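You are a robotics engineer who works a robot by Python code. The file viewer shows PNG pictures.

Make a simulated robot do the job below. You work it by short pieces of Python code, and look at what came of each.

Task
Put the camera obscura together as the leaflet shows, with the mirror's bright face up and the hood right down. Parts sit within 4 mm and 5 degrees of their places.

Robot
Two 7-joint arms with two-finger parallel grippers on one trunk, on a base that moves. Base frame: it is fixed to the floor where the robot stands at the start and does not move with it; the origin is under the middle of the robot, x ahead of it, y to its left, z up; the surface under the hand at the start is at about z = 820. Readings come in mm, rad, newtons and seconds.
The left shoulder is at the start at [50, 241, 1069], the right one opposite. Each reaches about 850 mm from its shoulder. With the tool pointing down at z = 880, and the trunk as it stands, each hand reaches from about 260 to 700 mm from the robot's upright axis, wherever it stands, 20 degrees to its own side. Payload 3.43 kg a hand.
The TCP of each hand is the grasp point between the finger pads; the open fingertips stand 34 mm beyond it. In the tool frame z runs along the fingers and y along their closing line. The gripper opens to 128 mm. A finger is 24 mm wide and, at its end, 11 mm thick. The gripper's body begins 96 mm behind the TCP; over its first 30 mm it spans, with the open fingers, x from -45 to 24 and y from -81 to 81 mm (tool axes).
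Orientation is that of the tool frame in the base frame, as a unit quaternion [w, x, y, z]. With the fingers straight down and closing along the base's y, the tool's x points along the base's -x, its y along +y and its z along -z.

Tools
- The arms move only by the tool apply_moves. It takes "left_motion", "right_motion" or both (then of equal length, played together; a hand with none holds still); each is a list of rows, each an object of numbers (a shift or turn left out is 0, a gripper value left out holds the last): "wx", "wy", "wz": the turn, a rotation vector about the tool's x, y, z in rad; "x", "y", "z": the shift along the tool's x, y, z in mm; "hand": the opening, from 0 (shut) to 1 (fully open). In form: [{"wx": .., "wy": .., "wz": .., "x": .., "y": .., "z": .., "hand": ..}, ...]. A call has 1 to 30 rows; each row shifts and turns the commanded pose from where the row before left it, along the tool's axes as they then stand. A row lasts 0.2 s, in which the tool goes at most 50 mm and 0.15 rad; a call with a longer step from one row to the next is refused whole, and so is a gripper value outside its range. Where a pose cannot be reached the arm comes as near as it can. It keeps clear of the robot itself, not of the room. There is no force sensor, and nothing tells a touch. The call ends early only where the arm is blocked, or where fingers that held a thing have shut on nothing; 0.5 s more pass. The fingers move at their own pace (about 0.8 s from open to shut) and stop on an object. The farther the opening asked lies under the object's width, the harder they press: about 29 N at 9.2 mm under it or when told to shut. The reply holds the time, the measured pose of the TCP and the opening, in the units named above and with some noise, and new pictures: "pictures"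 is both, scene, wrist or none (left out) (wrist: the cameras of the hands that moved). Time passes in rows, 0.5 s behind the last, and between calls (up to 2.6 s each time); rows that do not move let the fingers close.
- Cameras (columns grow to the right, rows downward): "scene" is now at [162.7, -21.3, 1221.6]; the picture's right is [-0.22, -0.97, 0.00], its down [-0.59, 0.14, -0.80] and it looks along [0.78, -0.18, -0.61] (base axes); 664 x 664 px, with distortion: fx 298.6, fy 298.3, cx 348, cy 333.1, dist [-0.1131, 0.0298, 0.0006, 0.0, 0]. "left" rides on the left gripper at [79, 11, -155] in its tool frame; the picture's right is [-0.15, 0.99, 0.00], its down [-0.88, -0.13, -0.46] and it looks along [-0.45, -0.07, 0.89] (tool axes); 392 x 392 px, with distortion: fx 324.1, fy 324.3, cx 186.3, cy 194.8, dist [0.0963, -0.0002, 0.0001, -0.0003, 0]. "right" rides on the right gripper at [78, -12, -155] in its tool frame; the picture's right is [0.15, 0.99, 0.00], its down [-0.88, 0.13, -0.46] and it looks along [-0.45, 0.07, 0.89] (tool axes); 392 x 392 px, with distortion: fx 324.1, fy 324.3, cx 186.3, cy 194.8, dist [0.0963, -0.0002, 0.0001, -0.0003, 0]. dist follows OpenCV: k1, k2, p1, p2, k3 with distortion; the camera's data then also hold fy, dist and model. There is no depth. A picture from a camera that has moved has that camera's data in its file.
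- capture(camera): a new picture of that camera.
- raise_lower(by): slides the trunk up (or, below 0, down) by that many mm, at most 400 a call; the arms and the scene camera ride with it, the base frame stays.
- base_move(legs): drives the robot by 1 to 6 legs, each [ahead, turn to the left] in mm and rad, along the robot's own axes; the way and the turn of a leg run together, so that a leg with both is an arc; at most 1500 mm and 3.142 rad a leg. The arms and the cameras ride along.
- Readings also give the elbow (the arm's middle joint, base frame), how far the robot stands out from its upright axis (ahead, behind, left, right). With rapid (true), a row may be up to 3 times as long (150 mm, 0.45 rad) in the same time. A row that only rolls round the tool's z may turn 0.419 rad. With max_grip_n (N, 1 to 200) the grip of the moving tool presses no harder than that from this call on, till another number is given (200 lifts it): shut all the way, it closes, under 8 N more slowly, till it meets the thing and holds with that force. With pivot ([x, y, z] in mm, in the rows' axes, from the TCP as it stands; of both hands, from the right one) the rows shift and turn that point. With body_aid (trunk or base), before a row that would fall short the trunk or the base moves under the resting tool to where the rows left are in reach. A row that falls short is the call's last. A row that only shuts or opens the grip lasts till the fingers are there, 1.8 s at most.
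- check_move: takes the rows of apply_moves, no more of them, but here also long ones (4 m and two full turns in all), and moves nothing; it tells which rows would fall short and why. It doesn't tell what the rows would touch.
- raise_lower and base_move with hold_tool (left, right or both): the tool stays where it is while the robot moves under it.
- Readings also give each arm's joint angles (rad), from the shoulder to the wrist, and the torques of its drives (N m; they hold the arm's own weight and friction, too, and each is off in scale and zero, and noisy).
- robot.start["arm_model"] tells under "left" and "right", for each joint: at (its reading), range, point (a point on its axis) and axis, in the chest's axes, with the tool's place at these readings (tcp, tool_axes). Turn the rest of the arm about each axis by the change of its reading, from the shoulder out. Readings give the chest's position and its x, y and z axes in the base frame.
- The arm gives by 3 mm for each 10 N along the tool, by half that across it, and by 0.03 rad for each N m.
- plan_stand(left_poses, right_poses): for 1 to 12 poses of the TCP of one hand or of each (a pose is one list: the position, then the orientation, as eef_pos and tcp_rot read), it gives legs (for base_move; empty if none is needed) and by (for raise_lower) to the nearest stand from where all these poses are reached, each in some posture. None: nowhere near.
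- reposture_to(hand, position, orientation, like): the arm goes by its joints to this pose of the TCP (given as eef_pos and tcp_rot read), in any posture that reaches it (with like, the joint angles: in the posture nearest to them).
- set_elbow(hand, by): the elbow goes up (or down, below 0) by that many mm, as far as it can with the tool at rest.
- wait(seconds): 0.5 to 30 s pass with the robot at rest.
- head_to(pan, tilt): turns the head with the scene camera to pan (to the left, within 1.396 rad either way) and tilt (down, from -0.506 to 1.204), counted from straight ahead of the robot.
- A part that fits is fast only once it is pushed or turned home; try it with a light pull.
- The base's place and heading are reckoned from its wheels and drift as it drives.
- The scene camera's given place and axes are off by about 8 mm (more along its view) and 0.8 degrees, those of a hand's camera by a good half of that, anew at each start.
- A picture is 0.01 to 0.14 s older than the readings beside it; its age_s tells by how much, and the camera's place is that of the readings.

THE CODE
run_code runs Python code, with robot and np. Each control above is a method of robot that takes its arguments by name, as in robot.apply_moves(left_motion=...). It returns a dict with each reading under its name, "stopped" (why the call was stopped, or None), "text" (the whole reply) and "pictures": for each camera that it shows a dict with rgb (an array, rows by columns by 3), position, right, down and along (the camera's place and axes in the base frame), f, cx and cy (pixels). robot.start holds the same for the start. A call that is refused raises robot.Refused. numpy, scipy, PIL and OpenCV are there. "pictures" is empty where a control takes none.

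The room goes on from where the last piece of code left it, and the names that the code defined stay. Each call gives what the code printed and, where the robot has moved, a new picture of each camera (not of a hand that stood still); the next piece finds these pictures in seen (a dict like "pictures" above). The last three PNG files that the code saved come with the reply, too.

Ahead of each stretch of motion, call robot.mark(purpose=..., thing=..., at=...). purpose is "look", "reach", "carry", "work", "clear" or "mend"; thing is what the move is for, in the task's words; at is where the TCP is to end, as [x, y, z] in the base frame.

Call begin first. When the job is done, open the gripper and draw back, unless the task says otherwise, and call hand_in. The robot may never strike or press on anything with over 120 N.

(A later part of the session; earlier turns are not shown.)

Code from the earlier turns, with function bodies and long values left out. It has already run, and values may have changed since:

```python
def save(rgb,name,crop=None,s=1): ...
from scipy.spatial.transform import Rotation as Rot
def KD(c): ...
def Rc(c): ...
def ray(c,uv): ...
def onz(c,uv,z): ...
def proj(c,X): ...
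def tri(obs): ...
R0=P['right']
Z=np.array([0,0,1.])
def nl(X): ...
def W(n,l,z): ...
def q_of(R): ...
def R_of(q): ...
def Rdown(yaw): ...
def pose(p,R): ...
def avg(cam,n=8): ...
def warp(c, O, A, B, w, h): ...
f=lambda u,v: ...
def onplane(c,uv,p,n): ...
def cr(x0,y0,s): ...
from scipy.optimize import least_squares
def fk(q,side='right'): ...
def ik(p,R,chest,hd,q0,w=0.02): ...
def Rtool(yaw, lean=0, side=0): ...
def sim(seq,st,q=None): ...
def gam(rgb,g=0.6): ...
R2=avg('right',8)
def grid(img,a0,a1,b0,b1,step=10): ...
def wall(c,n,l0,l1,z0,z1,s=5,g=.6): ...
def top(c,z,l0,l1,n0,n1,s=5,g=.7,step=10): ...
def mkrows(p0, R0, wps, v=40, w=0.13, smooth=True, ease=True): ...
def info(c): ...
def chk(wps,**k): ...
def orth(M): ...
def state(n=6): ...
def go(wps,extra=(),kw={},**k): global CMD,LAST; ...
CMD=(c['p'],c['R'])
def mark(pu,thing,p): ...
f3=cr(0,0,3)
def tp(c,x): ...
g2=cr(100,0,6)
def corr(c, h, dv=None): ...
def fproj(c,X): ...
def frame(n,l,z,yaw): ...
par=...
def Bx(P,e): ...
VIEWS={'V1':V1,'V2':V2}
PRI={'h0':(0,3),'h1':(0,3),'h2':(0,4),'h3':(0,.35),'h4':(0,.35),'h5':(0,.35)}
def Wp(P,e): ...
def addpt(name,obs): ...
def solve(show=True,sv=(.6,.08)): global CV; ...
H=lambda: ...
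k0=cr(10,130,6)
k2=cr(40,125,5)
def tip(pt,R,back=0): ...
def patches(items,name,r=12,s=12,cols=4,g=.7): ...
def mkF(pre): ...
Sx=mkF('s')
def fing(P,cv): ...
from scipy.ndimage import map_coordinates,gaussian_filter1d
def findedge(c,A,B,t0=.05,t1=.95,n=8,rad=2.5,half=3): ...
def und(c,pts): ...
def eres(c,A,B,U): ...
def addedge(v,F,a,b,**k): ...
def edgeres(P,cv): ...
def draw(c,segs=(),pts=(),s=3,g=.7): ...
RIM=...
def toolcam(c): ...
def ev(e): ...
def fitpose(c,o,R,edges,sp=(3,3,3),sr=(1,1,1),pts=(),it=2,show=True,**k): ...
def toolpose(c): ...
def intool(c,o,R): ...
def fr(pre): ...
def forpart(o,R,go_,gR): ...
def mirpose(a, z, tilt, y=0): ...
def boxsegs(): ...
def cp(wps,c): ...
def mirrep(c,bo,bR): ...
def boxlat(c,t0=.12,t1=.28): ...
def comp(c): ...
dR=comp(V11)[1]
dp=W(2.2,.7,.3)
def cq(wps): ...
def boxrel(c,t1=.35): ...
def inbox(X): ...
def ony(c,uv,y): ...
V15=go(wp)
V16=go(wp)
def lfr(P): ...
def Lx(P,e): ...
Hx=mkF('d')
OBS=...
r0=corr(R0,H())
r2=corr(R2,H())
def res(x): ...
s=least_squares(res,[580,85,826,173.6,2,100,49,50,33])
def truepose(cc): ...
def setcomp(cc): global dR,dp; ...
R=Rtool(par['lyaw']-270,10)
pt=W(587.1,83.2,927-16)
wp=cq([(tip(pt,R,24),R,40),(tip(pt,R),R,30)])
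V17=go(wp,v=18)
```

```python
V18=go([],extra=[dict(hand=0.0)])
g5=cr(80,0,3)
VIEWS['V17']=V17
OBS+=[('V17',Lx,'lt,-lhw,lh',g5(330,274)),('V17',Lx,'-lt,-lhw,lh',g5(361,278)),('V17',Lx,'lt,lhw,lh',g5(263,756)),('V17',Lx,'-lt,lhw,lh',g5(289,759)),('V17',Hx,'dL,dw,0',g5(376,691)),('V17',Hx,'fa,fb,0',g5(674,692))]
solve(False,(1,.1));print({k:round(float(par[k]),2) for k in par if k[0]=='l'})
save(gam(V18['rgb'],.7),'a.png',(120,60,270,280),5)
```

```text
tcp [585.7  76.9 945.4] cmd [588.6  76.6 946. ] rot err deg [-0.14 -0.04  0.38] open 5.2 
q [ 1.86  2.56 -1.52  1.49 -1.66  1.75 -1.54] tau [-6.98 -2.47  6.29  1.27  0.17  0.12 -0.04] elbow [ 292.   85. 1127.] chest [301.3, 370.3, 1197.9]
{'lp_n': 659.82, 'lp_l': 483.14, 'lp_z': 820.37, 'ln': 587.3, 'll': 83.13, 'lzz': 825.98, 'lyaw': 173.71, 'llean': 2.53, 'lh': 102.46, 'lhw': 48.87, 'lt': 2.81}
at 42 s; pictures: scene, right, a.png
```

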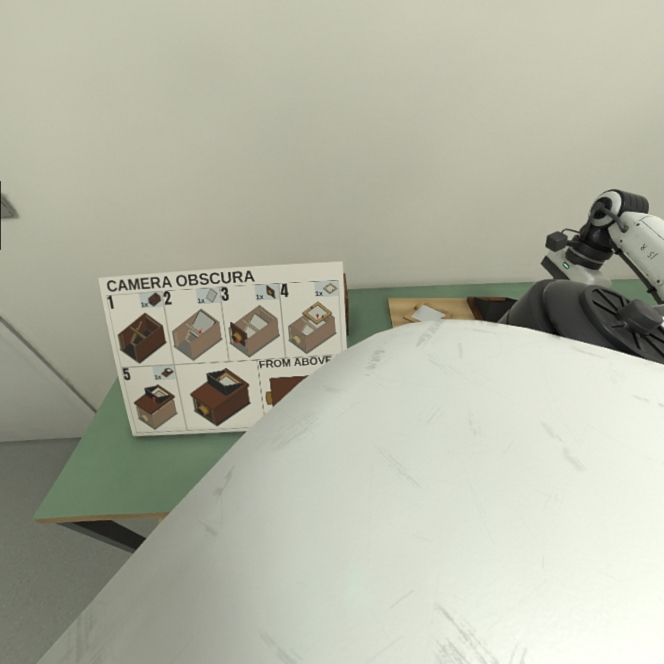

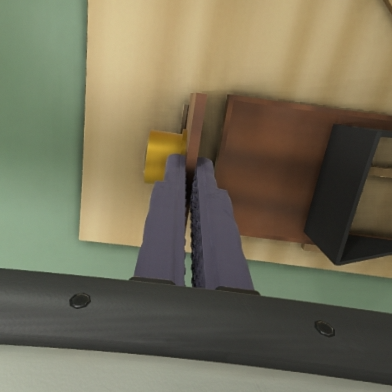

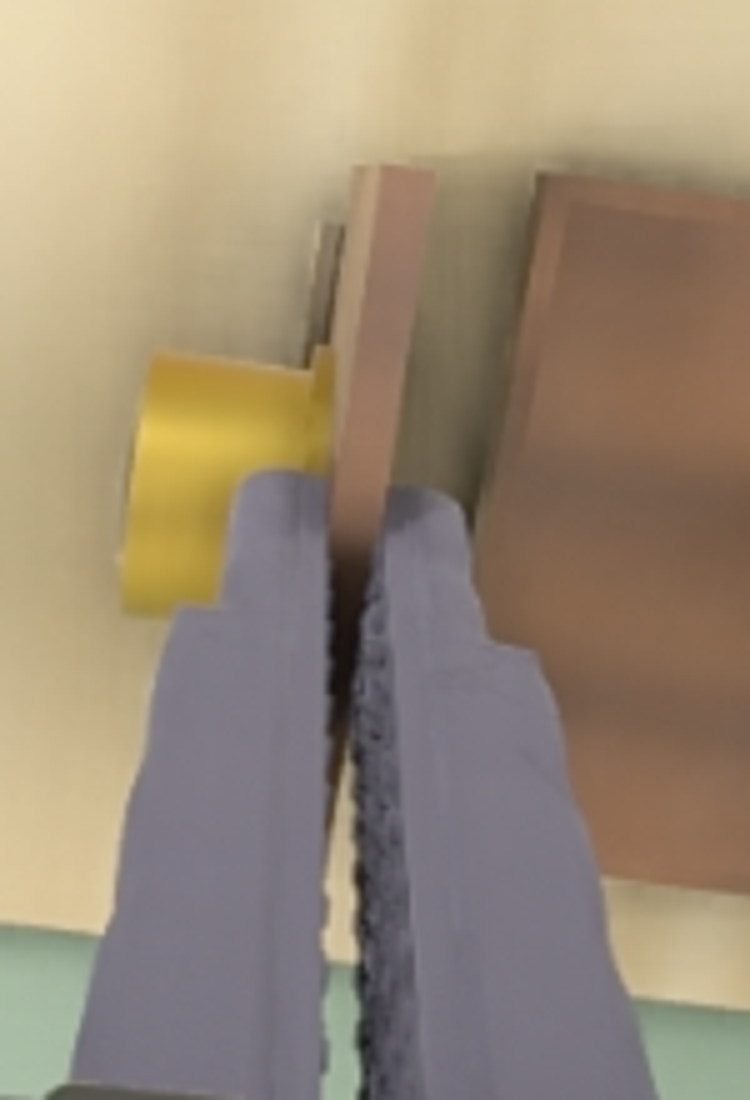

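```python
bo,bR=fr('b')
def onbz(c,uv,z): return inbox(onz(c,uv,bo[2]+z))
c=CV['V2']
print('tops');
for p in [(232,42),(183,38),(176,152),(224,156),(221,204),(174,198),(1053,140),(1100,146),(1090,195),(1044,187),(1014,288),(1060,295),(1049,342),(1003,335)]: print(p,onbz(c,g2(*p),0).round(1))
print('bottoms')
for p in [(322,50),(318,95),(316,143),(310,192),(895,147),(888,193),(877,242),(868,285)]: print(p,onbz(c,g2(*p),-par['H']).round(1))
g6=cr(120,60,5)
# lens board in the hand
p17,R17=truepose(CV['V17']);o,Rr=lfr(par);topc=R17.T@(o+Rr@[0,0,par['lh']]-p17);Rr=R17.T@frame(0,0,0,par['lyaw'])[1]
print(topc,Rr)
x=np.array([0,-1.,0]);zz=Rr[:,2]*[1,0,1];zz/=np.linalg.norm(zz);lR=np.c_[x,np.cross(zz,x),zz];lo=topc*[1,0,1]-zz*par['lh']
t=toolcam(V18);par['lt']=2.9
print((fproj(t,[lo+lR@ev(e) for e in ('lt,-lhw,lh','-lt,-lhw,lh','lt,-lhw,0')])-[120,60]+.5)*5-.5)
def lenspose(a,z,y=0):
    bo,bR=fr('b');return forpart(bo+bR@[a,y,z],bR,lo,lR)
for z in (20,-104):
    p,R=lenspose(180,z);print(nl(p),'cam',nl(p+R@[115,-12,-155]),nl(p+R@[115,-12,-120]))
wpL=[(CMD[0]+W(0,0,45),CMD[1]),(W(640,200,1055),Rtool(-105,10)),(W(760,400,1075),Rtool(-140,10)),(W(775,560,1075),Rtool(-175,10)),lenspose(180,16)]
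chk(wpL+[lenspose(180,-104)])
```

```text
tops
(232, 42) [185.5  44.4   0. ]
(183, 38) [185.   49.6   0. ]
(176, 152) [174.6  49.8   0. ]
(224, 156) [175.1  44.6   0. ]
(221, 204) [170.5  44.6   0. ]
(174, 198) [170.2  49.8   0. ]
(1053, 140) [189.6 -44.6   0. ]
(1100, 146) [189.7 -49.8   0. ]
(1090, 195) [185.1 -50.1   0. ]
(1044, 187) [185.2 -44.9   0. ]
(1014, 288) [175.3 -44.5   0. ]
(1060, 295) [175.3 -49.8   0. ]
(1049, 342) [170.6 -49.9   0. ]
(1003, 335) [170.6 -44.6   0. ]
bottoms
(322, 50) [ 188.9   45.  -104.7]
(318, 95) [ 183.1   45.  -104.7]
(316, 143) [ 176.8   44.8 -104.7]
(310, 192) [ 170.1   45.1 -104.7]
(895, 147) [ 189.4  -44.6 -104.7]
(888, 193) [ 183.3  -45.  -104.7]
(877, 242) [ 176.5  -45.  -104.7]
(868, 285) [ 170.4  -45.1 -104.7]
[ 3.451 -3.518 16.487] [[-0.002 -0.985  0.174]
 [-1.     0.001 -0.002]
 [ 0.002 -0.174 -0.985]]
[[381.607 161.266]
 [434.023 169.22 ]
 [350.19  164.874]]
[ 779.542  640.862 1067.193] cam [ 866.13   649.589 1239.879] [ 872.232  649.358 1205.416]
[779.542 640.862 943.193] cam [ 866.13   649.589 1115.879] [ 872.232  649.358 1081.416]
22 rows
every row is in reach
at 42 s; pictures: scene
```

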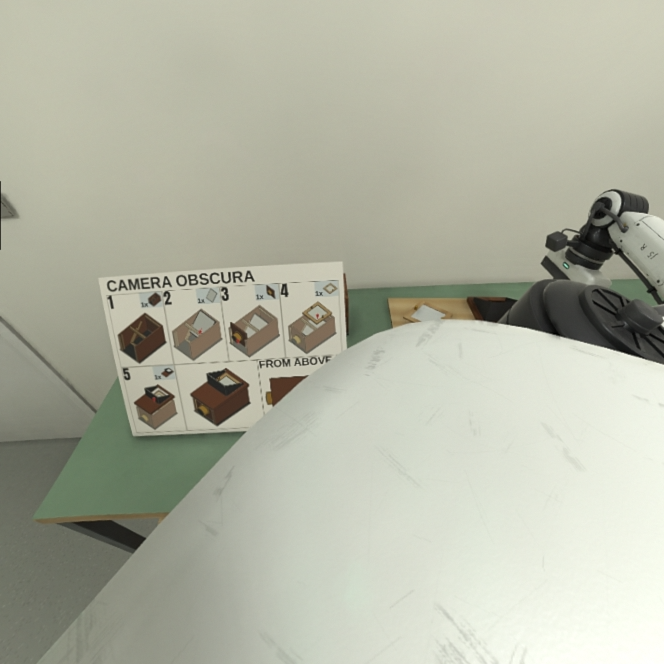

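```python
dp=W(1.2,0.3,0.5);dR=np.eye(3)
mark("carry","lens board",lenspose(180,-104)[0])
rows=mkrows(CMD[0],CMD[1],[(CMD[0]+W(0,0,8),CMD[1])],v=8)+mkrows(CMD[0]+W(0,0,8),CMD[1],[(CMD[0]+W(0,0,24),CMD[1])],v=16)
wp=[(CMD[0]+W(0,0,60),CMD[1])]+wpL[1:-1]+cq([lenspose(180,14)])
rows+=mkrows(CMD[0]+W(0,0,24),CMD[1],wp)
LAST=robot.apply_moves(right_motion=rows);CMD=wp[-1][:2];print(LAST['stopped'])
V19=state();info(V19);print(nl(V19['pm']))
def posts():
    S=[]
    for s in(1,-1):
        for a0,a1 in((170.4,175.1),(185.1,189.5)):
            q=[Bx(par,[a0,s*44.6,0]),Bx(par,[a1,s*44.6,0]),Bx(par,[a1,s*49.9,0]),Bx(par,[a0,s*49.9,0])];S+=[(q[i],q[i-1]) for i in range(4)]
    return S
save(draw(corr(V19,H()),boxsegs()+posts()),'a.png')
```

```text
None
tcp [ 780.1  641.4 1060.3] cmd [ 780.7  641.2 1061.7] rot err deg [ 0.1  -0.21  0.07] open 5.2 
q [ 1.55  0.99 -1.17  1.04 -1.93  1.8   1.01] tau [13.59  0.71  5.84  1.37 -0.1  -0.27 -0.05] elbow [ 574.  411. 1202.] chest [302.8, 371.7, 1199.4]
[ 782.572  640.051 1060.5  ]
at 47 s; pictures: scene, right, a.png
```

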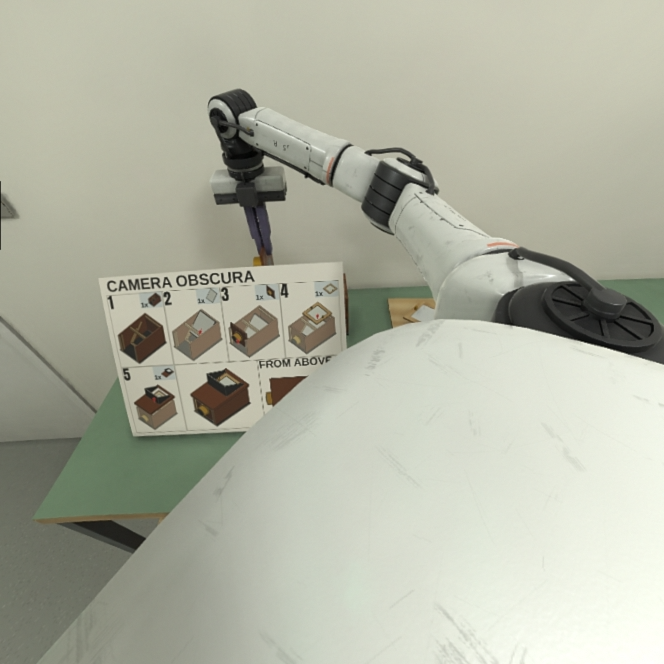

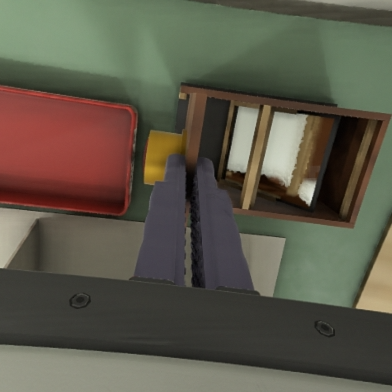

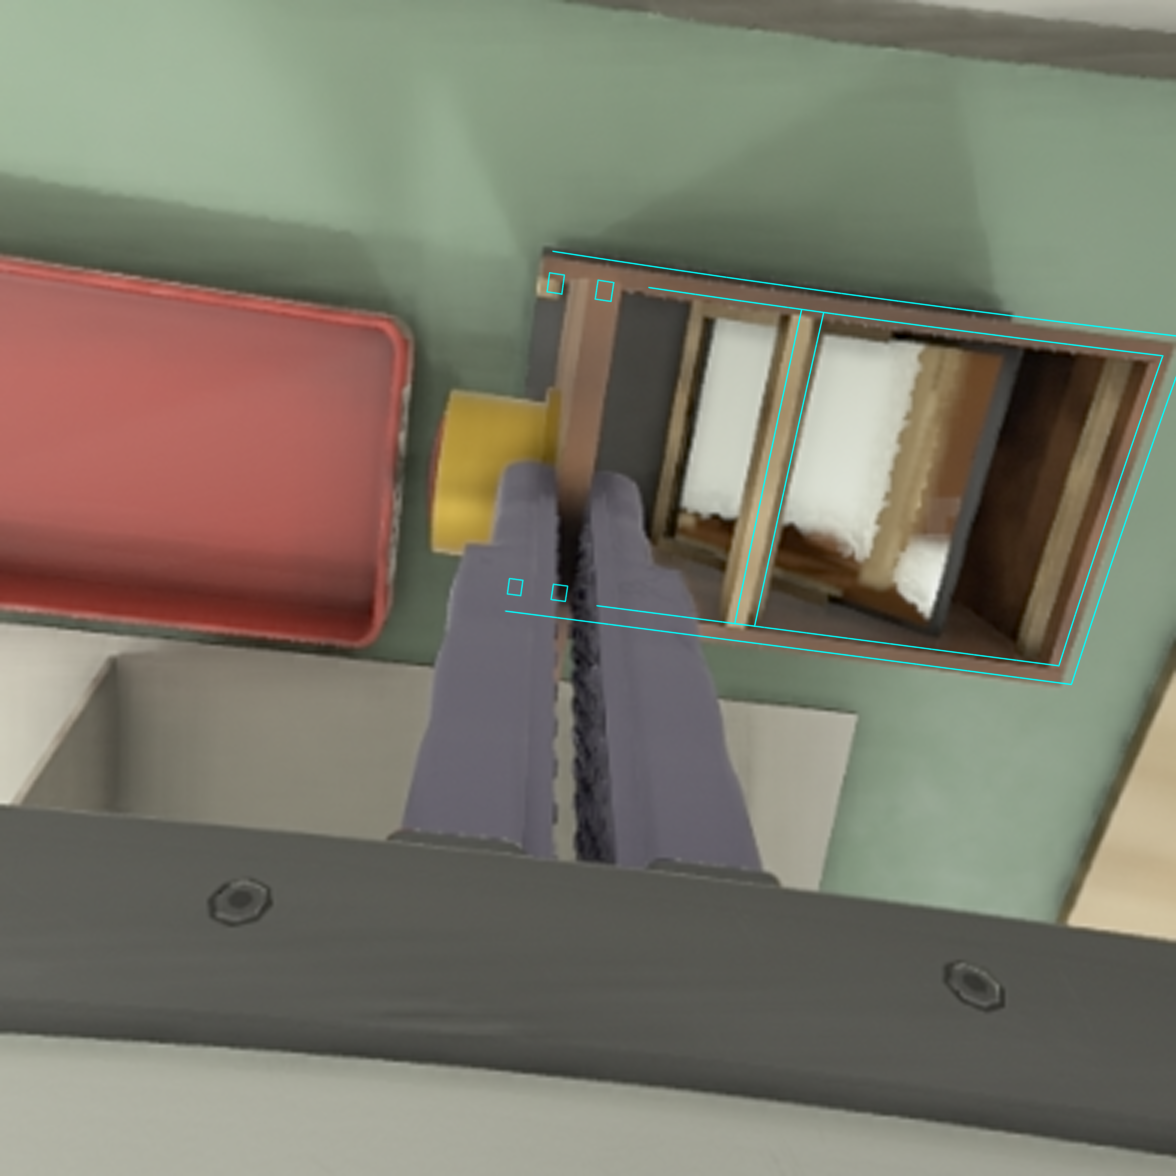

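```python
VIEWS['V19']=V19
OBS+=[('V19',Bx,'L,-hw,0',f3(540,259)),('V19',Bx,'0,hw,0',f3(1060,685)),('V19',Bx,'cb,hw-t,0',f3(726,624)),('V19',Bx,'ca,hw-t,0',f3(745,627)),('V19',Bx,'cb,-hw+t,0',f3(792,313)),('V19',Bx,'ca,-hw+t,0',f3(813,316)),('V19',Wp,'lp_n,lp_l,lp_z',f3(858,714))]
solve(False,(1,.1))
for i,k in ((0,dict(t0=.03,t1=.22)),(1,dict(t0=.03,t1=.6)),(2,dict(t0=.1,t1=.97)),(3,dict(t0=.03,t1=.6)),(4,dict(t0=.1,t1=.95)),(5,{}),(6,{}),(7,{})): addedge('V19',Bx,*RIM[i],rad=1.5,**k)
solve(True,(1,.1))
save(np.hstack([gam(V18['rgb'],.6)[75:125,170:220],gam(V19['rgb'],.6)[75:125,170:220]]),'a.png',None,14)
```

```text
bn=778.73±0.5, bl=461.61±0.7, bz=929.67±1.1, byaw=87.94±0.1, hw=55.79±0.2, t=5.87±0.1, L=189.47±0.6, H=104.69±0.8, ca=107.11±0.3, cb=113.80±0.3, g1=166.00±100.0, g2=171.00±100.0, g3=178.00±100.0, gw=6.04±0.2, ra=36.17±0.2, rz=-18.44±0.4, ua=69.73±0.5, uz=-37.24±1.0, h0=4.11±0.5, h1=-1.07±0.4, h2=-5.02±1.1, h3=0.08±0.1, h4=0.01±0.1, h5=0.05±0.1, bc_n=854.38±0.8, bc_l=335.70±0.9, bc_z=825.88±1.6, strut_n=650.59±0.8, strut_l=567.29±0.9, strut_z=820.27±2.5, mn=590.12±0.5, ml=204.86±0.6, mz=838.77±1.2, myaw=83.83±0.1, mL=117.22±0.4, mw=49.22±0.2, mb=2.93±0.2, mt=3.34±1.2, sn=758.87±0.5, sl=245.12±0.6, sz=831.15±1.1, syaw=134.00±0.1, sa=48.91±0.2, sb=48.87±0.2, si=35.04±0.1, sj=34.58±0.1, kb=39.29±0.2, kz=10.51±0.4, fw=11.39±0.2, fo=0.29±0.4, fz=34.35±0.7, hc_n=620.60±0.6, hc_l=132.59±1.1, hc_z=827.34±1.8, bc2_n=527.94±1.6, bc2_l=370.01±0.9, bc2_z=825.64±3.2, lp_n=659.60±0.7, lp_l=483.80±1.0, lp_z=821.07±1.8, ln=587.44±0.7, ll=83.37±0.7, lzz=826.22±0.9, lyaw=173.79±0.2, llean=2.60±0.3, lh=102.99±2.1, lhw=48.86±0.4, lt=2.81±0.1, bc3_n=814.13±1.3, bc3_l=-41.25±1.5, bc3_z=824.61±2.0, dn=811.56±0.8, dl=50.88±0.8, dz=840.34±1.2, dyaw=173.71±0.1, dL=198.92±0.6, dw=60.09±0.3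, dh=13.44±0.7, fa=109.55±0.5, fb=48.33±0.2, fh=60.85±0.6, fr_=9.63±100.0, ft=3.00±100.0
rms 0.319399995493593
[[-0.617  0.918 -0.108  0.051  0.01   0.045]
 [ 0.954 -0.505 -0.119 -0.032  0.011  0.008]
 [ 0.145 -0.601 -0.952 -0.013 -0.025  0.015]
 [-0.187  0.04   0.224  0.011  0.035  0.004]
 [ 0.13  -0.742  0.373 -0.045  0.007  0.013]
 [ 0.466  0.702 -0.696 -0.012  0.015  0.014]
 [-0.712  1.134 -0.262  0.067 -0.016 -0.056]
 [-0.406  0.662  0.104  0.037  0.028 -0.064]
 [-0.088 -0.264  1.059  0.043 -0.052  0.   ]
 [ 0.196  0.04  -1.352 -0.005 -0.015  0.02 ]
 [ 0.149 -1.443  0.899 -0.052  0.048 -0.018]]
V2 t,hw-t,-H [-0.95  -0.484]
V16 fa,fb,fh [-0.936 -0.07 ]
V4 dL,-dw,0 [0.483 1.364]
V19 L,-hw,0 [ 1.052 -0.763]
at 47 s; pictures: a.png
```

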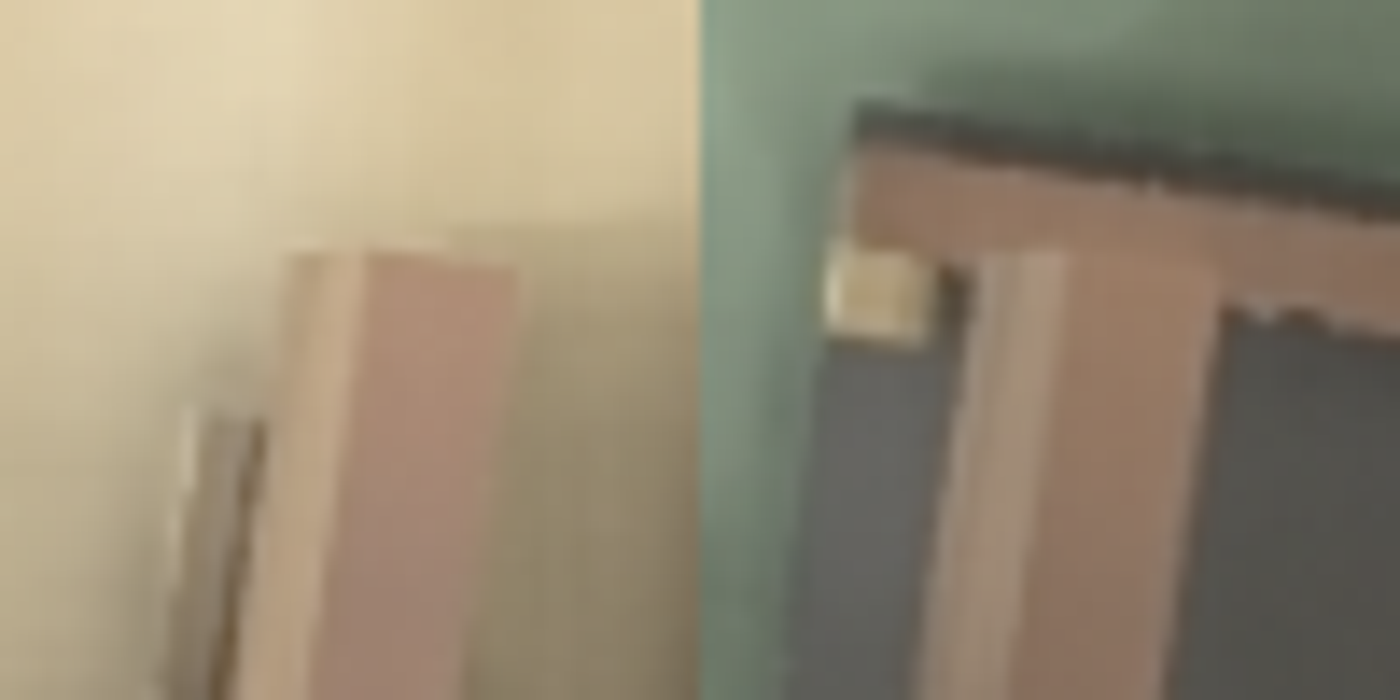

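```python
g7=cr(170,75,14);par['lt']=2.95
p17,R17=truepose(CV['V17']);o,Rr=lfr(par);topc=R17.T@(o+Rr@[0,0,par['lh']]-p17);Rr=R17.T@frame(0,0,0,par['lyaw'])[1]
x=np.array([0,-1.,0]);zz=Rr[:,2]*[1,0,1];zz/=np.linalg.norm(zz);lR=np.c_[x,np.cross(zz,x),zz];lo=topc*[1,0,1]-zz*par['lh']
lo,lR,pp=fitpose(toolcam(V18),lo,lR,[('lt,-lhw,lh','lt,-18,lh'),('-lt,-lhw,lh','-lt,-18,lh')],sp=(.5,1,.5),sr=(.2,.2,.2),pts=[('lt,-lhw,lh',g7(366,247)),('-lt,-lhw,lh',g7(521,267)),('lt,-lhw,0',g7(283,256))],rad=1.5)
print(lo,lR)
def lensrep(cc,bo,bR):
    p,R=truepose(cc)
    for e in ('0,-lhw,0','0,lhw,0','0,-lhw,lh','0,lhw,lh'): print(e,(bR.T@(p+R@(lo+lR@ev(e))-bo)).round(2))
lensrep(CV['V19'],*fr('b'))
setcomp(CV['V19'])
V20=go(cq([lenspose(180.1,3)]),v=7)
BE=[RIM[i]+(k,) for i,k in ((0,dict(t0=.1,t1=.22)),(1,dict(t0=.03,t1=.6)),(2,dict(t0=.1,t1=.97)),(3,dict(t0=.03,t1=.6)),(4,dict(t0=.3,t1=.95)),(5,dict(t0=.3)),(6,{}),(7,{}))]
def locbox(c,E=BE,init=None,rad=2.2,sp=(2,2,2),sr=(.15,.15,.3),**k):
    # start from the ordered pose; returns a camera posed against the box model
    t=toolcam(c);p,R=(CMD[0]-dp,dR.T@CMD[1]) if init is None else init
    bo,bR=fr('b');o,Rr,pp=fitpose(t,R.T@(bo-p),R.T@bR,E,sp=sp,sr=sr,rad=rad,it=3,**k)
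    p,R=forpart(bo,bR,o,Rr);M=R@Rc(t);d=dict(c);d.update(position=p+R@t['position'],right=M[:,0],down=M[:,1],along=M[:,2]);return d,pp
c20,pp=locbox(V20);lensrep(c20,*fr('b'))
save(draw(c20,boxsegs()+posts(),pp,s=5)[350:1250,750:],'a.png')
```

```text
change [-0.11  0.15  0.11  0.02  0.03  0.09] sd [0.25 0.24 0.51 0.14 0.13 0.18]
   [0.2 0.1 0.  0.1 0.1 0.1 0. ]
   [ 0.2 -0.3 -0.4 -0.1 -0.1  0.  -0.1 -0.2]
[-14.157   0.106 116.964] [[-0.002 -0.985  0.175]
 [-1.     0.002 -0.001]
 [ 0.    -0.175 -0.985]]
0,-lhw,0 [178.31 -50.73  13.68]
0,lhw,0 [178.46  46.99  14.08]
0,-lhw,lh [178.3  -51.15 116.67]
0,lhw,lh [178.45  46.58 117.07]
dp [-0.264  1.087  0.476] [-0.16  -0.148  0.074]
tcp [ 777.6  643.4 1049.9] cmd [ 778.5  643.  1050.8] rot err deg [-0.05  0.04  0.08] open 5.2 
q [ 1.52  1.   -1.18  1.08 -1.93  1.78  1.04] tau [13.87  1.16  5.84  1.01 -0.16 -0.17 -0.06] elbow [ 575.  407. 1200.] chest [303.0, 371.8, 1199.4]
change [ 0.12 -0.56 -0.17 -0.1   0.02  0.26] sd [0.14 0.11 0.27 0.18 0.12 0.1 ]
   [0.2 0.2 0.3 0.4 0.4 0.3 0.2 0.3]
   [-0.1 -0.  -0.1  0.1  0.2  0.1 -0.2  0.2]
   [-0.4 -1.1 -0.2 -0.3 -0.6  0.5 -0.8 -0.9]
   [-0.1 -0.1 -0.2 -0.1  0.1  0.1  0.   0. ]
   [-0.   0.2 -0.  -0.   0.1  0.   0.1]
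   [ 0.1 -0.1 -0.2 -0.  -0.1  0.1  0.1 -0.1]
   [-0.1 -0.4 -0.3 -0.3  0.1 -0.   0.1 -0. ]
   [-0.1  0.1 -0.   0.2 -0.   0.2  0.2  0.3]
0,-lhw,0 [179.76 -49.11   3.13]
0,lhw,0 [180.2   48.61   3.31]
0,-lhw,lh [179.73 -49.29 106.12]
0,lhw,lh [180.17  48.43 106.3 ]
at 47 s; pictures: scene, right, a.png
```

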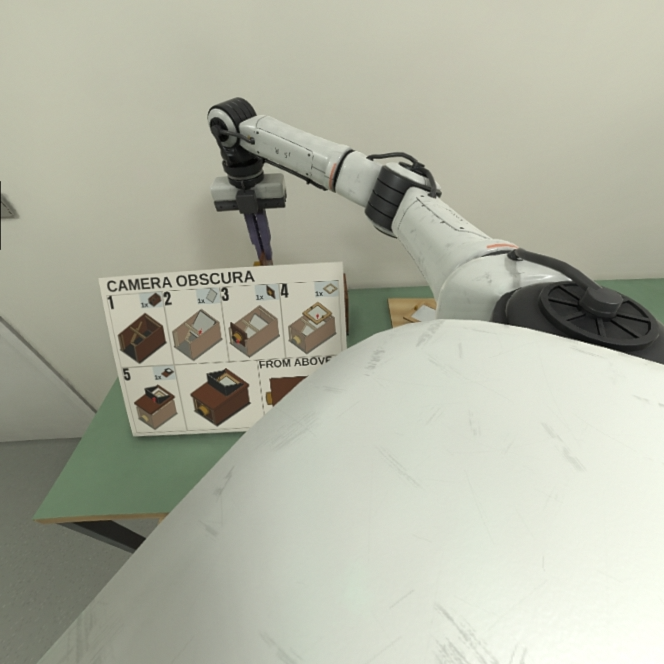

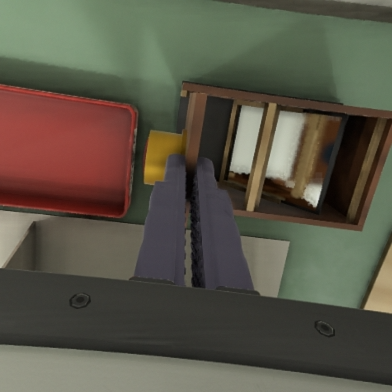

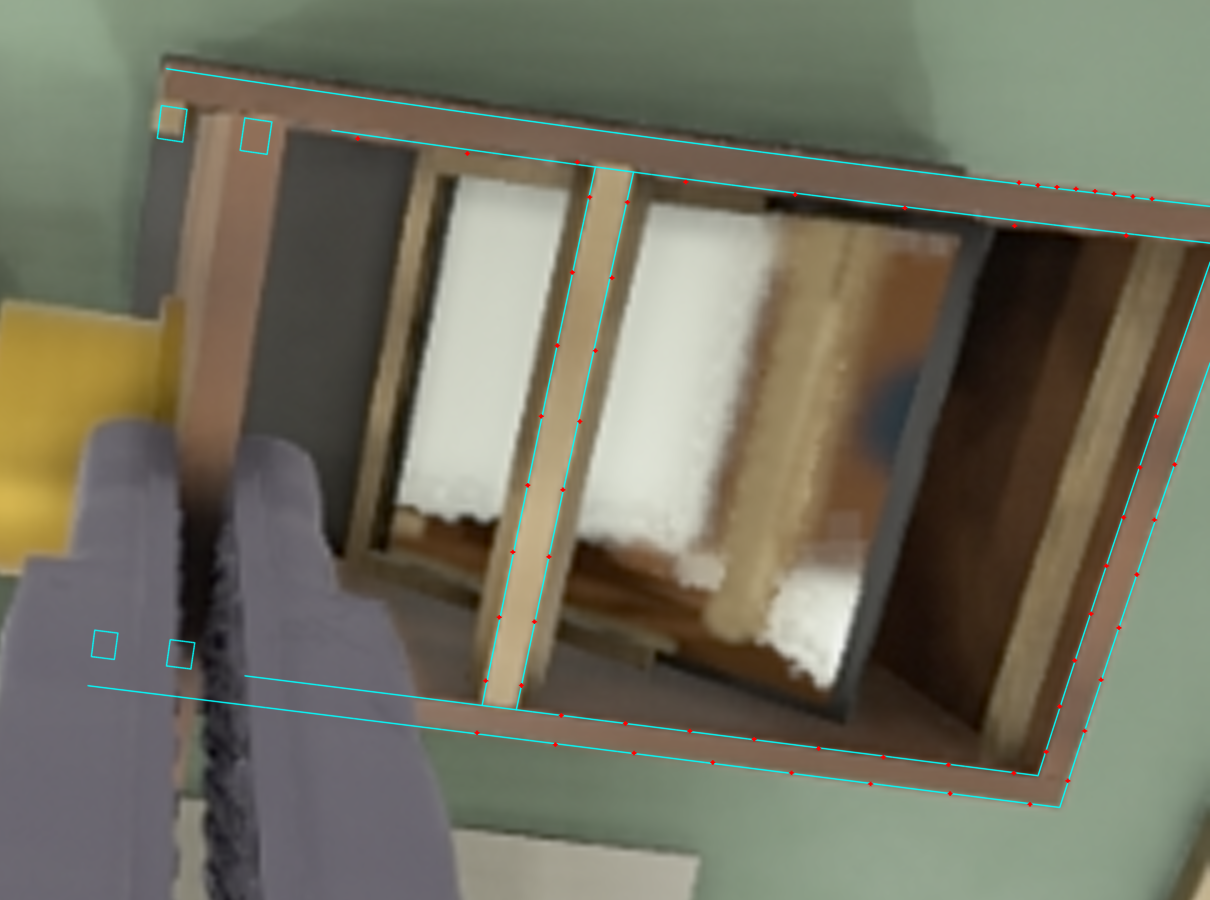

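```python
mark("work","lens board",lenspose(180.4,-104)[0])
V21=go(cq([lenspose(180.5,1,.3),lenspose(180.5,-20,.3)]),v=5)
c21,pp=locbox(V21);lensrep(c21,*fr('b'))
save(np.hstack([gam(V20['rgb'],.6)[70:200,135:235],gam(V21['rgb'],.6)[70:200,135:235]]),'a.png',None,7)
```

```text
tcp [ 778.1  642.4 1038. ] cmd [ 778.2  643.4 1027.8] rot err deg [0.42 0.57 0.32] open 5.6 
q [ 1.49  1.01 -1.17  1.09 -1.93  1.74  1.04] tau [ 4.1  -1.44  1.17  1.24  2.05  0.72 -0.05] elbow [ 575.  405. 1192.] chest [300.9, 370.4, 1199.3]
change [ 3.19 -0.12  6.75 -0.3  -0.01 -0.12] sd [0.23 0.22 0.6  0.48 0.13 0.11]
   [ 1.7  0.1  0.1 -0.1 -0.3 -0.3 -0.2  0.1]
   [ 0.2  0.1  0.  -0.1 -0.2 -0.2]
   [ 1.3  2.1 -0.7]
   [-0.9 -0.4 -0.   0.6]
   [-0.3 -0.4 -0.2  0.1  0.4  0.8  1.1]
   [-0.8 -0.4 -0.2  0.   0.3  0.6  0.8]
0,-lhw,0 [177.4  -47.92 -27.05]
0,lhw,0 [177.19  49.8  -26.53]
0,-lhw,lh [177.43 -48.47  75.94]
0,lhw,lh [177.22  49.25  76.46]
at 49 s; pictures: scene, right, a.png
```

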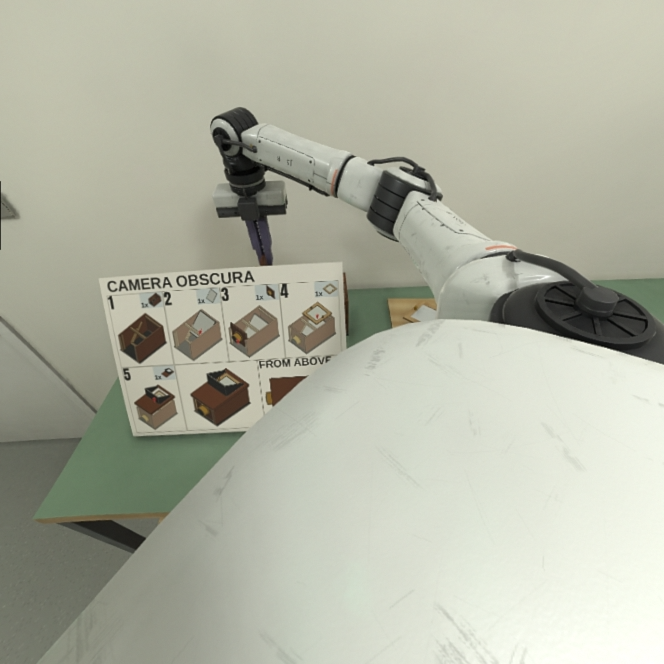

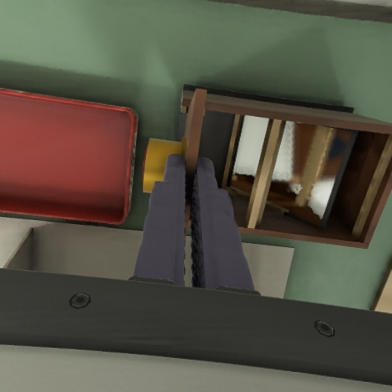

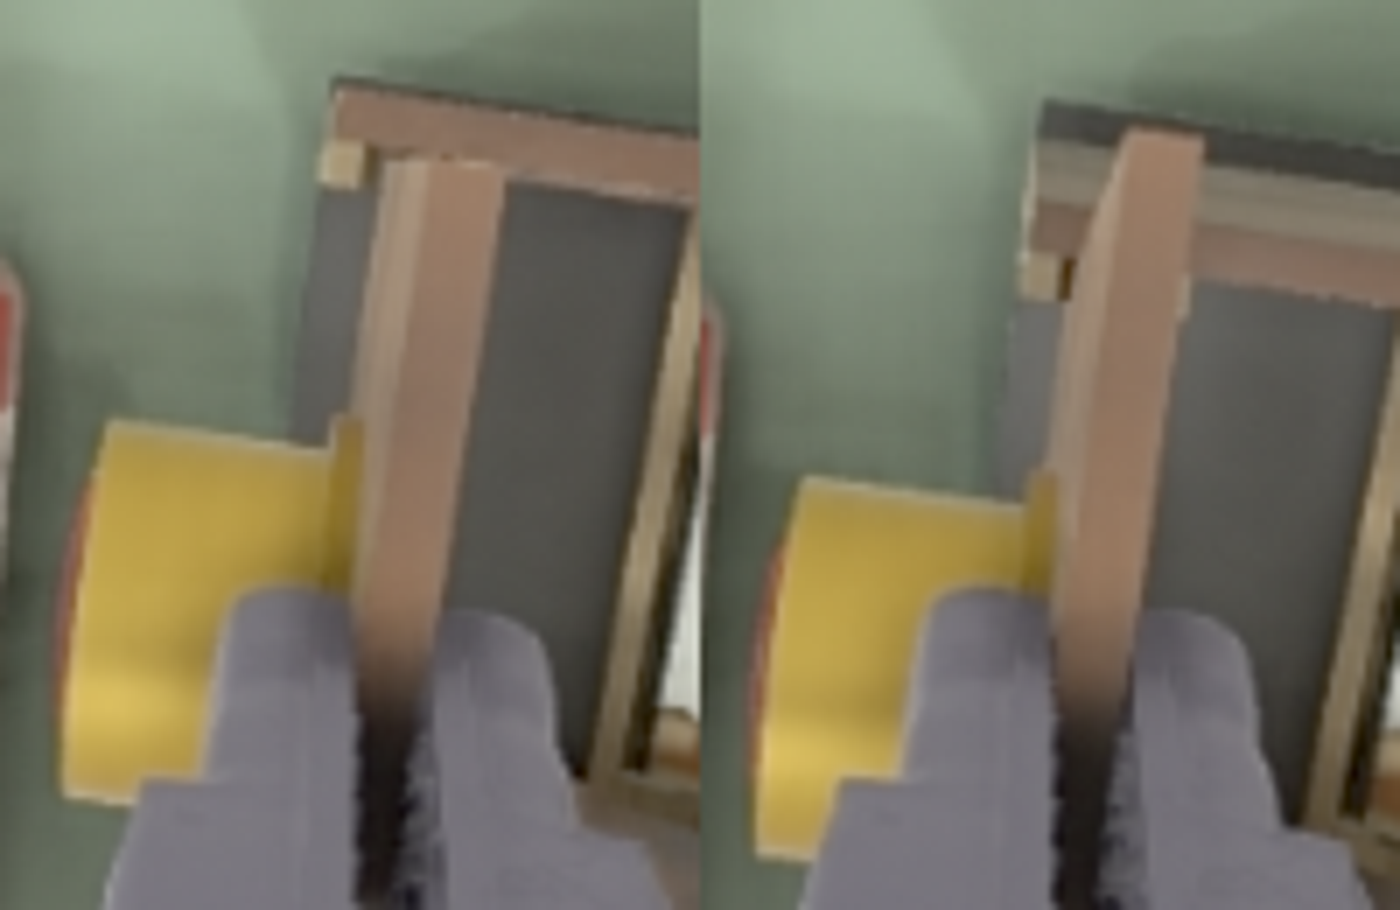

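```python
save(gam(V21['rgb'],.6),'a.png',(160,70,392,270),5)
```

```text
at 49 s; pictures: a.png
```

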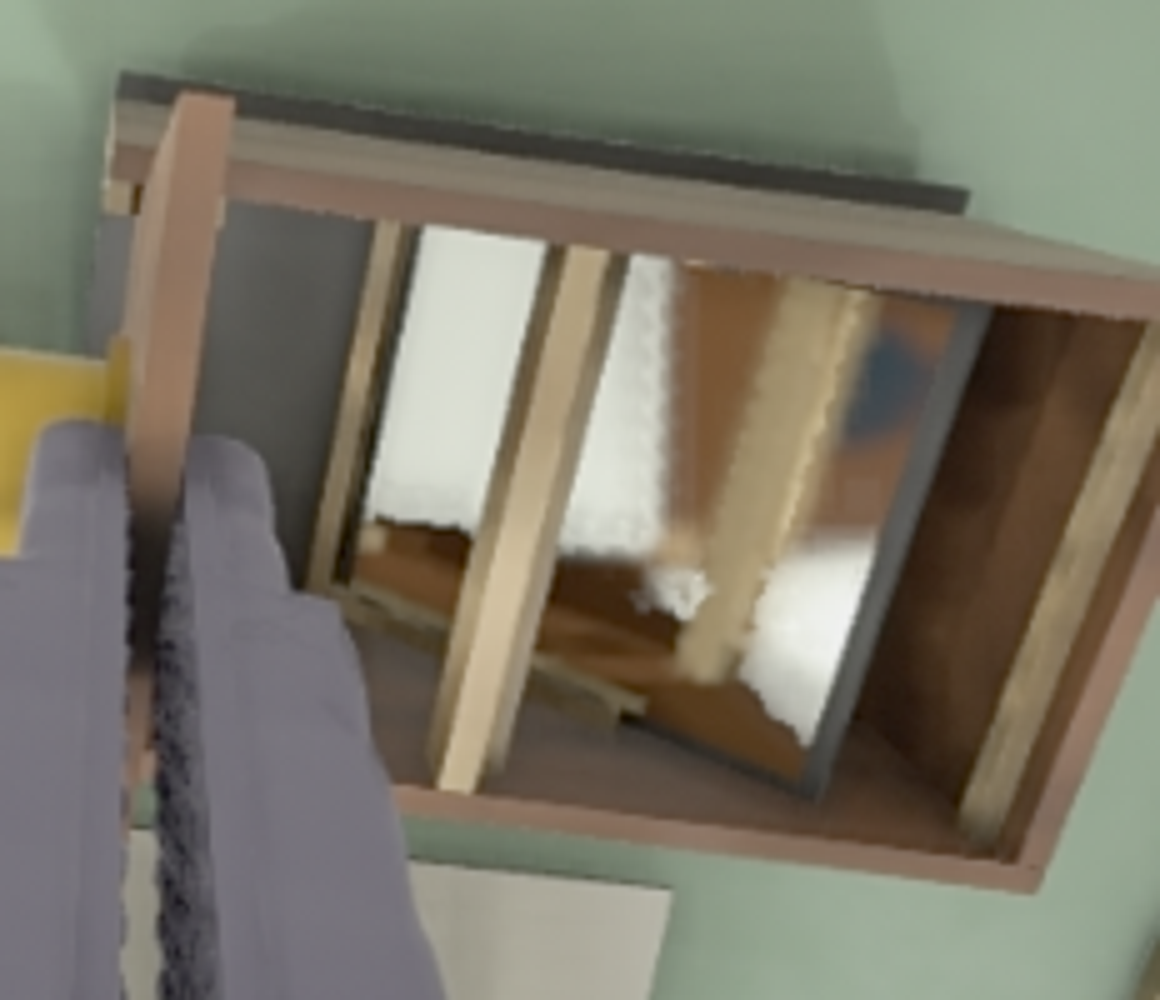

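```python
g8=cr(160,70,5);cc=corr(V21,H());bo,bR=fr('b')
print('leaflet corner',fproj(cc,Wp(par,'lp_n,lp_l,lp_z')),g8(672,888))
def fitpts(c,o0,R0_,pts,sp=(30,30,30),sr=(10,10,10)):
    mk=lambda x:(o0+R0_@x[:3],R0_@Rot.from_rotvec(np.radians(x[3:])).as_matrix())
    def res(x):
        o,R=mk(x);return np.concatenate([(fproj(c,o+R@ev(a))[0]-uv)/.4 for a,uv in pts]+[x/np.r_[sp,sr]])
    s=least_squares(res,np.zeros(6));print('change',s.x.round(2),'res',(s.fun[:-6]*.4).round(1));return mk(s.x)
to,tR=fitpts(cc,bo,bR,[('0,hw,0',g8(1038,895)),('t,hw-t,0',g8(1016,864)),('cb,hw-t,0',g8(439,790)),('ca,hw-t,0',g8(472,794)),('cb,-hw+t,0',g8(572,246)),('ca,-hw+t,0',g8(611,252)),('L,-hw,0',g8(115,144)),('L,-hw,-H',g8(119,100))])
lo2,lR2=fitpts(toolcam(V21),lo+lR@[0,0,par['lh']-9],lR,[('lt,-lhw,9',g8(180,91)),('-lt,-lhw,9',g8(235,98)),([28,-19,50-94.],(135+(803-700+.5)/7-.5,70+478/7-.5))],sp=(.3,3,3),sr=(20,.3,.3))
print('lens ref before',fproj(toolcam(V21),lo+lR@[28,-19,50]),(135+108/7-.5,70+422/7-.5))
p,R=truepose(cc)
for e in ([0,-49,-94],[0,49,-94]): print(tR.T@(p+R@(lo2+lR2@e)-to))
for e in ([0,60,-109],[189,60,-109],[0,-60,-109],[189,-60,-109]): print(e,inbox(to+tR@e))
```

```text
leaflet corner [[295.068 247.176]] (294.0, 247.2)
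change [ 0.27 11.28  4.19 -5.19  0.04 -0.08] res [-0.1  0.3  0.1  0.2  0.1 -0.3  0.6 -0.2 -0.4  0.2 -0.1  0.1  0.1 -0.1 -0.2 -0.1]
change [ 0.36 -1.47  4.65  8.16 -0.37  0.07] res [ 0.2 -0.1 -0.3  0.1  0.6  0. ]
lens ref before [[151.799 130.581]] (149.92857142857142, 129.78571428571428)
[182.231 -47.138 -18.505]
[182.089  48.515   2.816]
[0, 60, -109] [   0.265   61.174 -109.793]
[189, 60, -109] [ 189.265   60.893 -109.919]
[0, -60, -109] [  0.095 -58.334 -98.936]
[189, -60, -109] [189.095 -58.615 -99.062]
at 49 s; pictures: none, as the robot has not moved
```

```python
yb=-bR[:,1]
wp=[(CMD[0]+yb*2+Z*5,CMD[1]),(CMD[0]+yb*11+Z*10,CMD[1]),(CMD[0]+yb*12+Z*14,CMD[1])]
mark("mend","lens board",wp[-1][0])
V22=go(wp,v=2.5)
save(draw(corr(V22,H()),boxsegs()+posts(),s=5,g=.6)[350:1350,800:],'a.png')
```

```text
tcp [ 788.8  642.3 1041.2] cmd [ 790.2  642.9 1041.8] rot err deg [0.01 0.13 0.11] open 5.4 
q [ 1.52  0.98 -1.18  1.01 -1.94  1.75  0.99] tau [14.23  1.14  5.79  1.37 -0.18 -0.23 -0.05] elbow [ 574.  412. 1194.] chest [303.9, 371.0, 1199.3]
at 51 s; pictures: scene, right, a.png
```

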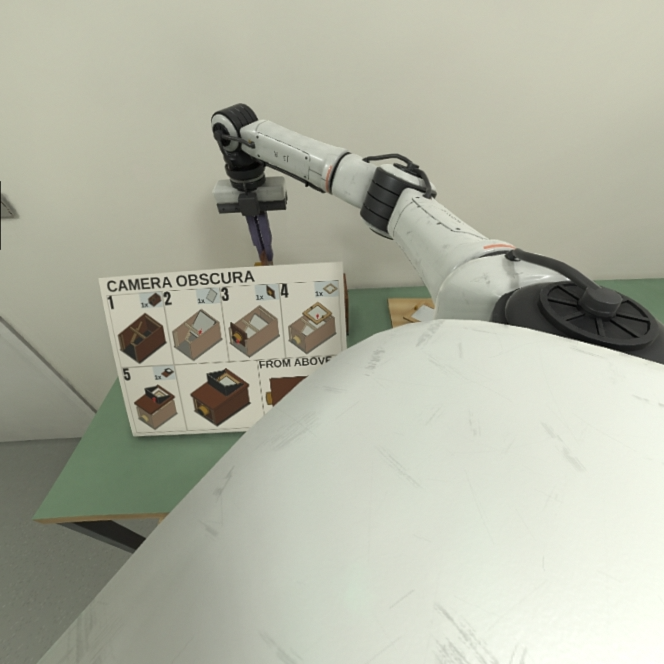

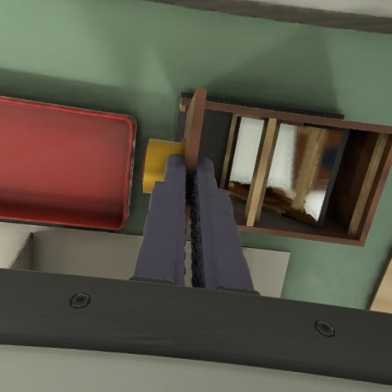

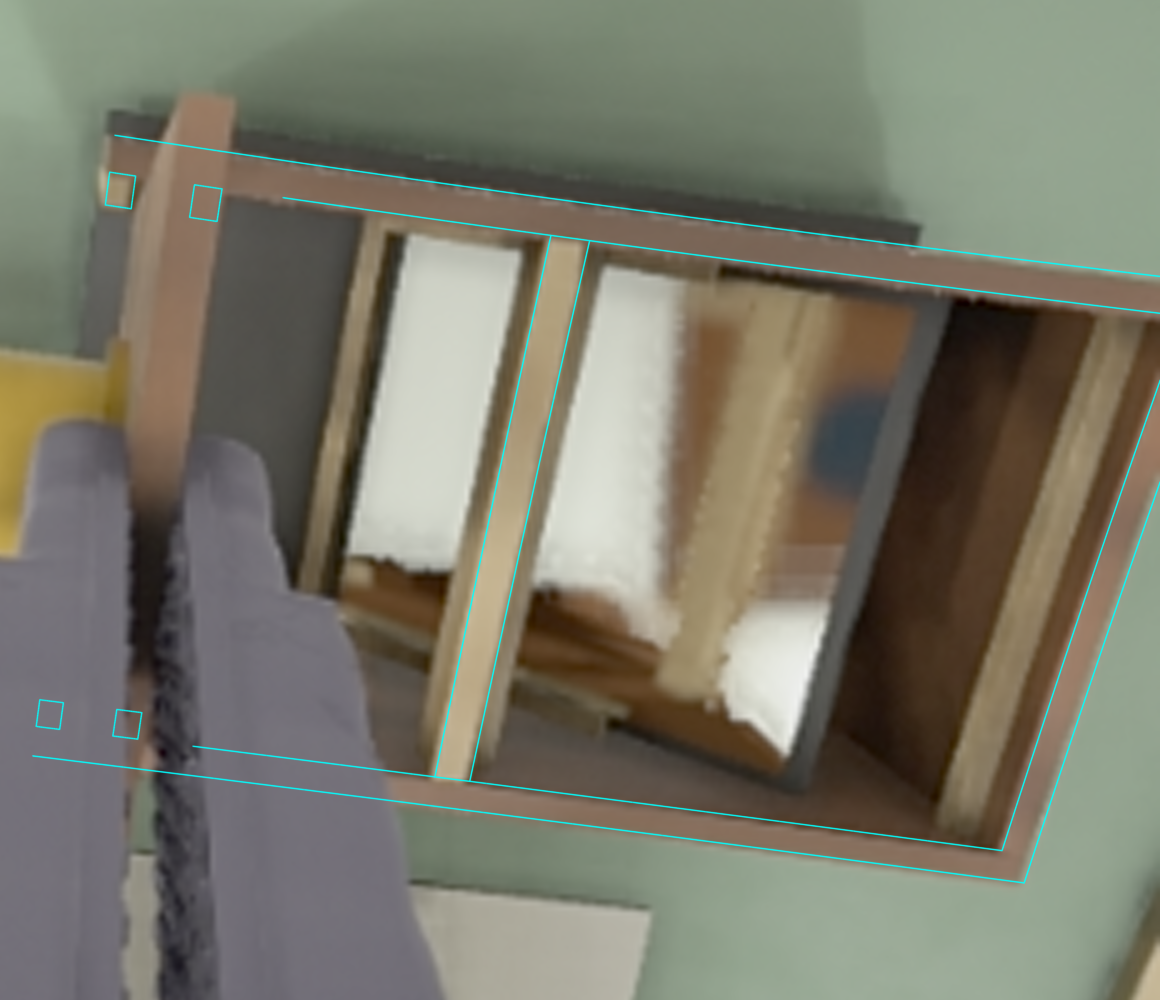

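```python
def vedge(c,u0,u1,v0,slope=0.13,rad=3):
    img=np.asarray(c['rgb'],float);out=[]
    for u in range(u0,u1+1):
        s=np.arange(-rad-1,rad+1.01,.05)+v0+slope*(u-u0)
        pr=np.stack([map_coordinates(img[:,u,k],[s],order=3) for k in range(3)],1)
        g=np.linalg.norm(gaussian_filter1d(pr,8,axis=0,order=1),axis=1)[20:-20];out.append((u,s[20+g.argmax()]))
    return np.array(out)
t=toolcam(V22)
def bear(pts,c=None):
    d=und(t,pts)@Rc(t).T;return np.degrees(np.arctan2(d[:,0],d[:,2]))
B={}
for nm,c,v0,v1 in (('V18',V18,130,183.5),('V20',V20,130,183.5),('V22',V22,138,191.5)):
    a=bear(vedge(c,153,178,v0+.4));b=bear(vedge(c,146,151,v1));B[nm]=(a.mean()+b.mean())/2;print(nm,a.mean(),a.std(),b.mean(),b.std(),B[nm],a.mean()-b.mean())
def bear3(X):
    d=X-t['position'];return np.degrees(np.arctan2(d[0],d[2]))
for lc in (44,48,52): print(lc,bear3(lo+lR@[0,0,lc]))
print('top corner',bear([g7(366,247),g7(521,267)]),bear([g8(180,91),g8(235,98)]),'bottom',bear([g7(283,256)]))
save(np.hstack([gam(V20['rgb'],.6)[82:132,172:217],gam(V22['rgb'],.6)[82:132,172:217]]),'a.png',None,16)
save(np.hstack([gam(v['rgb'],.6)[185:255,178:200] for v in (V18,V19,V20,V21,V22)]),'b.png',None,13)
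```

```text
V18 -16.481454335918208 0.13025388368928825 -25.713596871514493 0.02581072396433749 -21.09752560371635 9.232142535596285
V20 -16.42129285449196 0.022501116072249215 -25.859900132338396 0.031057201054371892 -21.140596493415178 9.438607277846437
V22 -17.86476035719169 0.022933647847954736 -27.368621411461913 0.03188020998378157 -22.6166908843268 9.50386105427022
44 -20.79583379358302
48 -20.969219424064253
52 -21.148228830864515
top corner [-9.378 -9.336] [-8.705 -8.66 ] bottom [-9.619]
at 51 s; pictures: a.png, b.png
```

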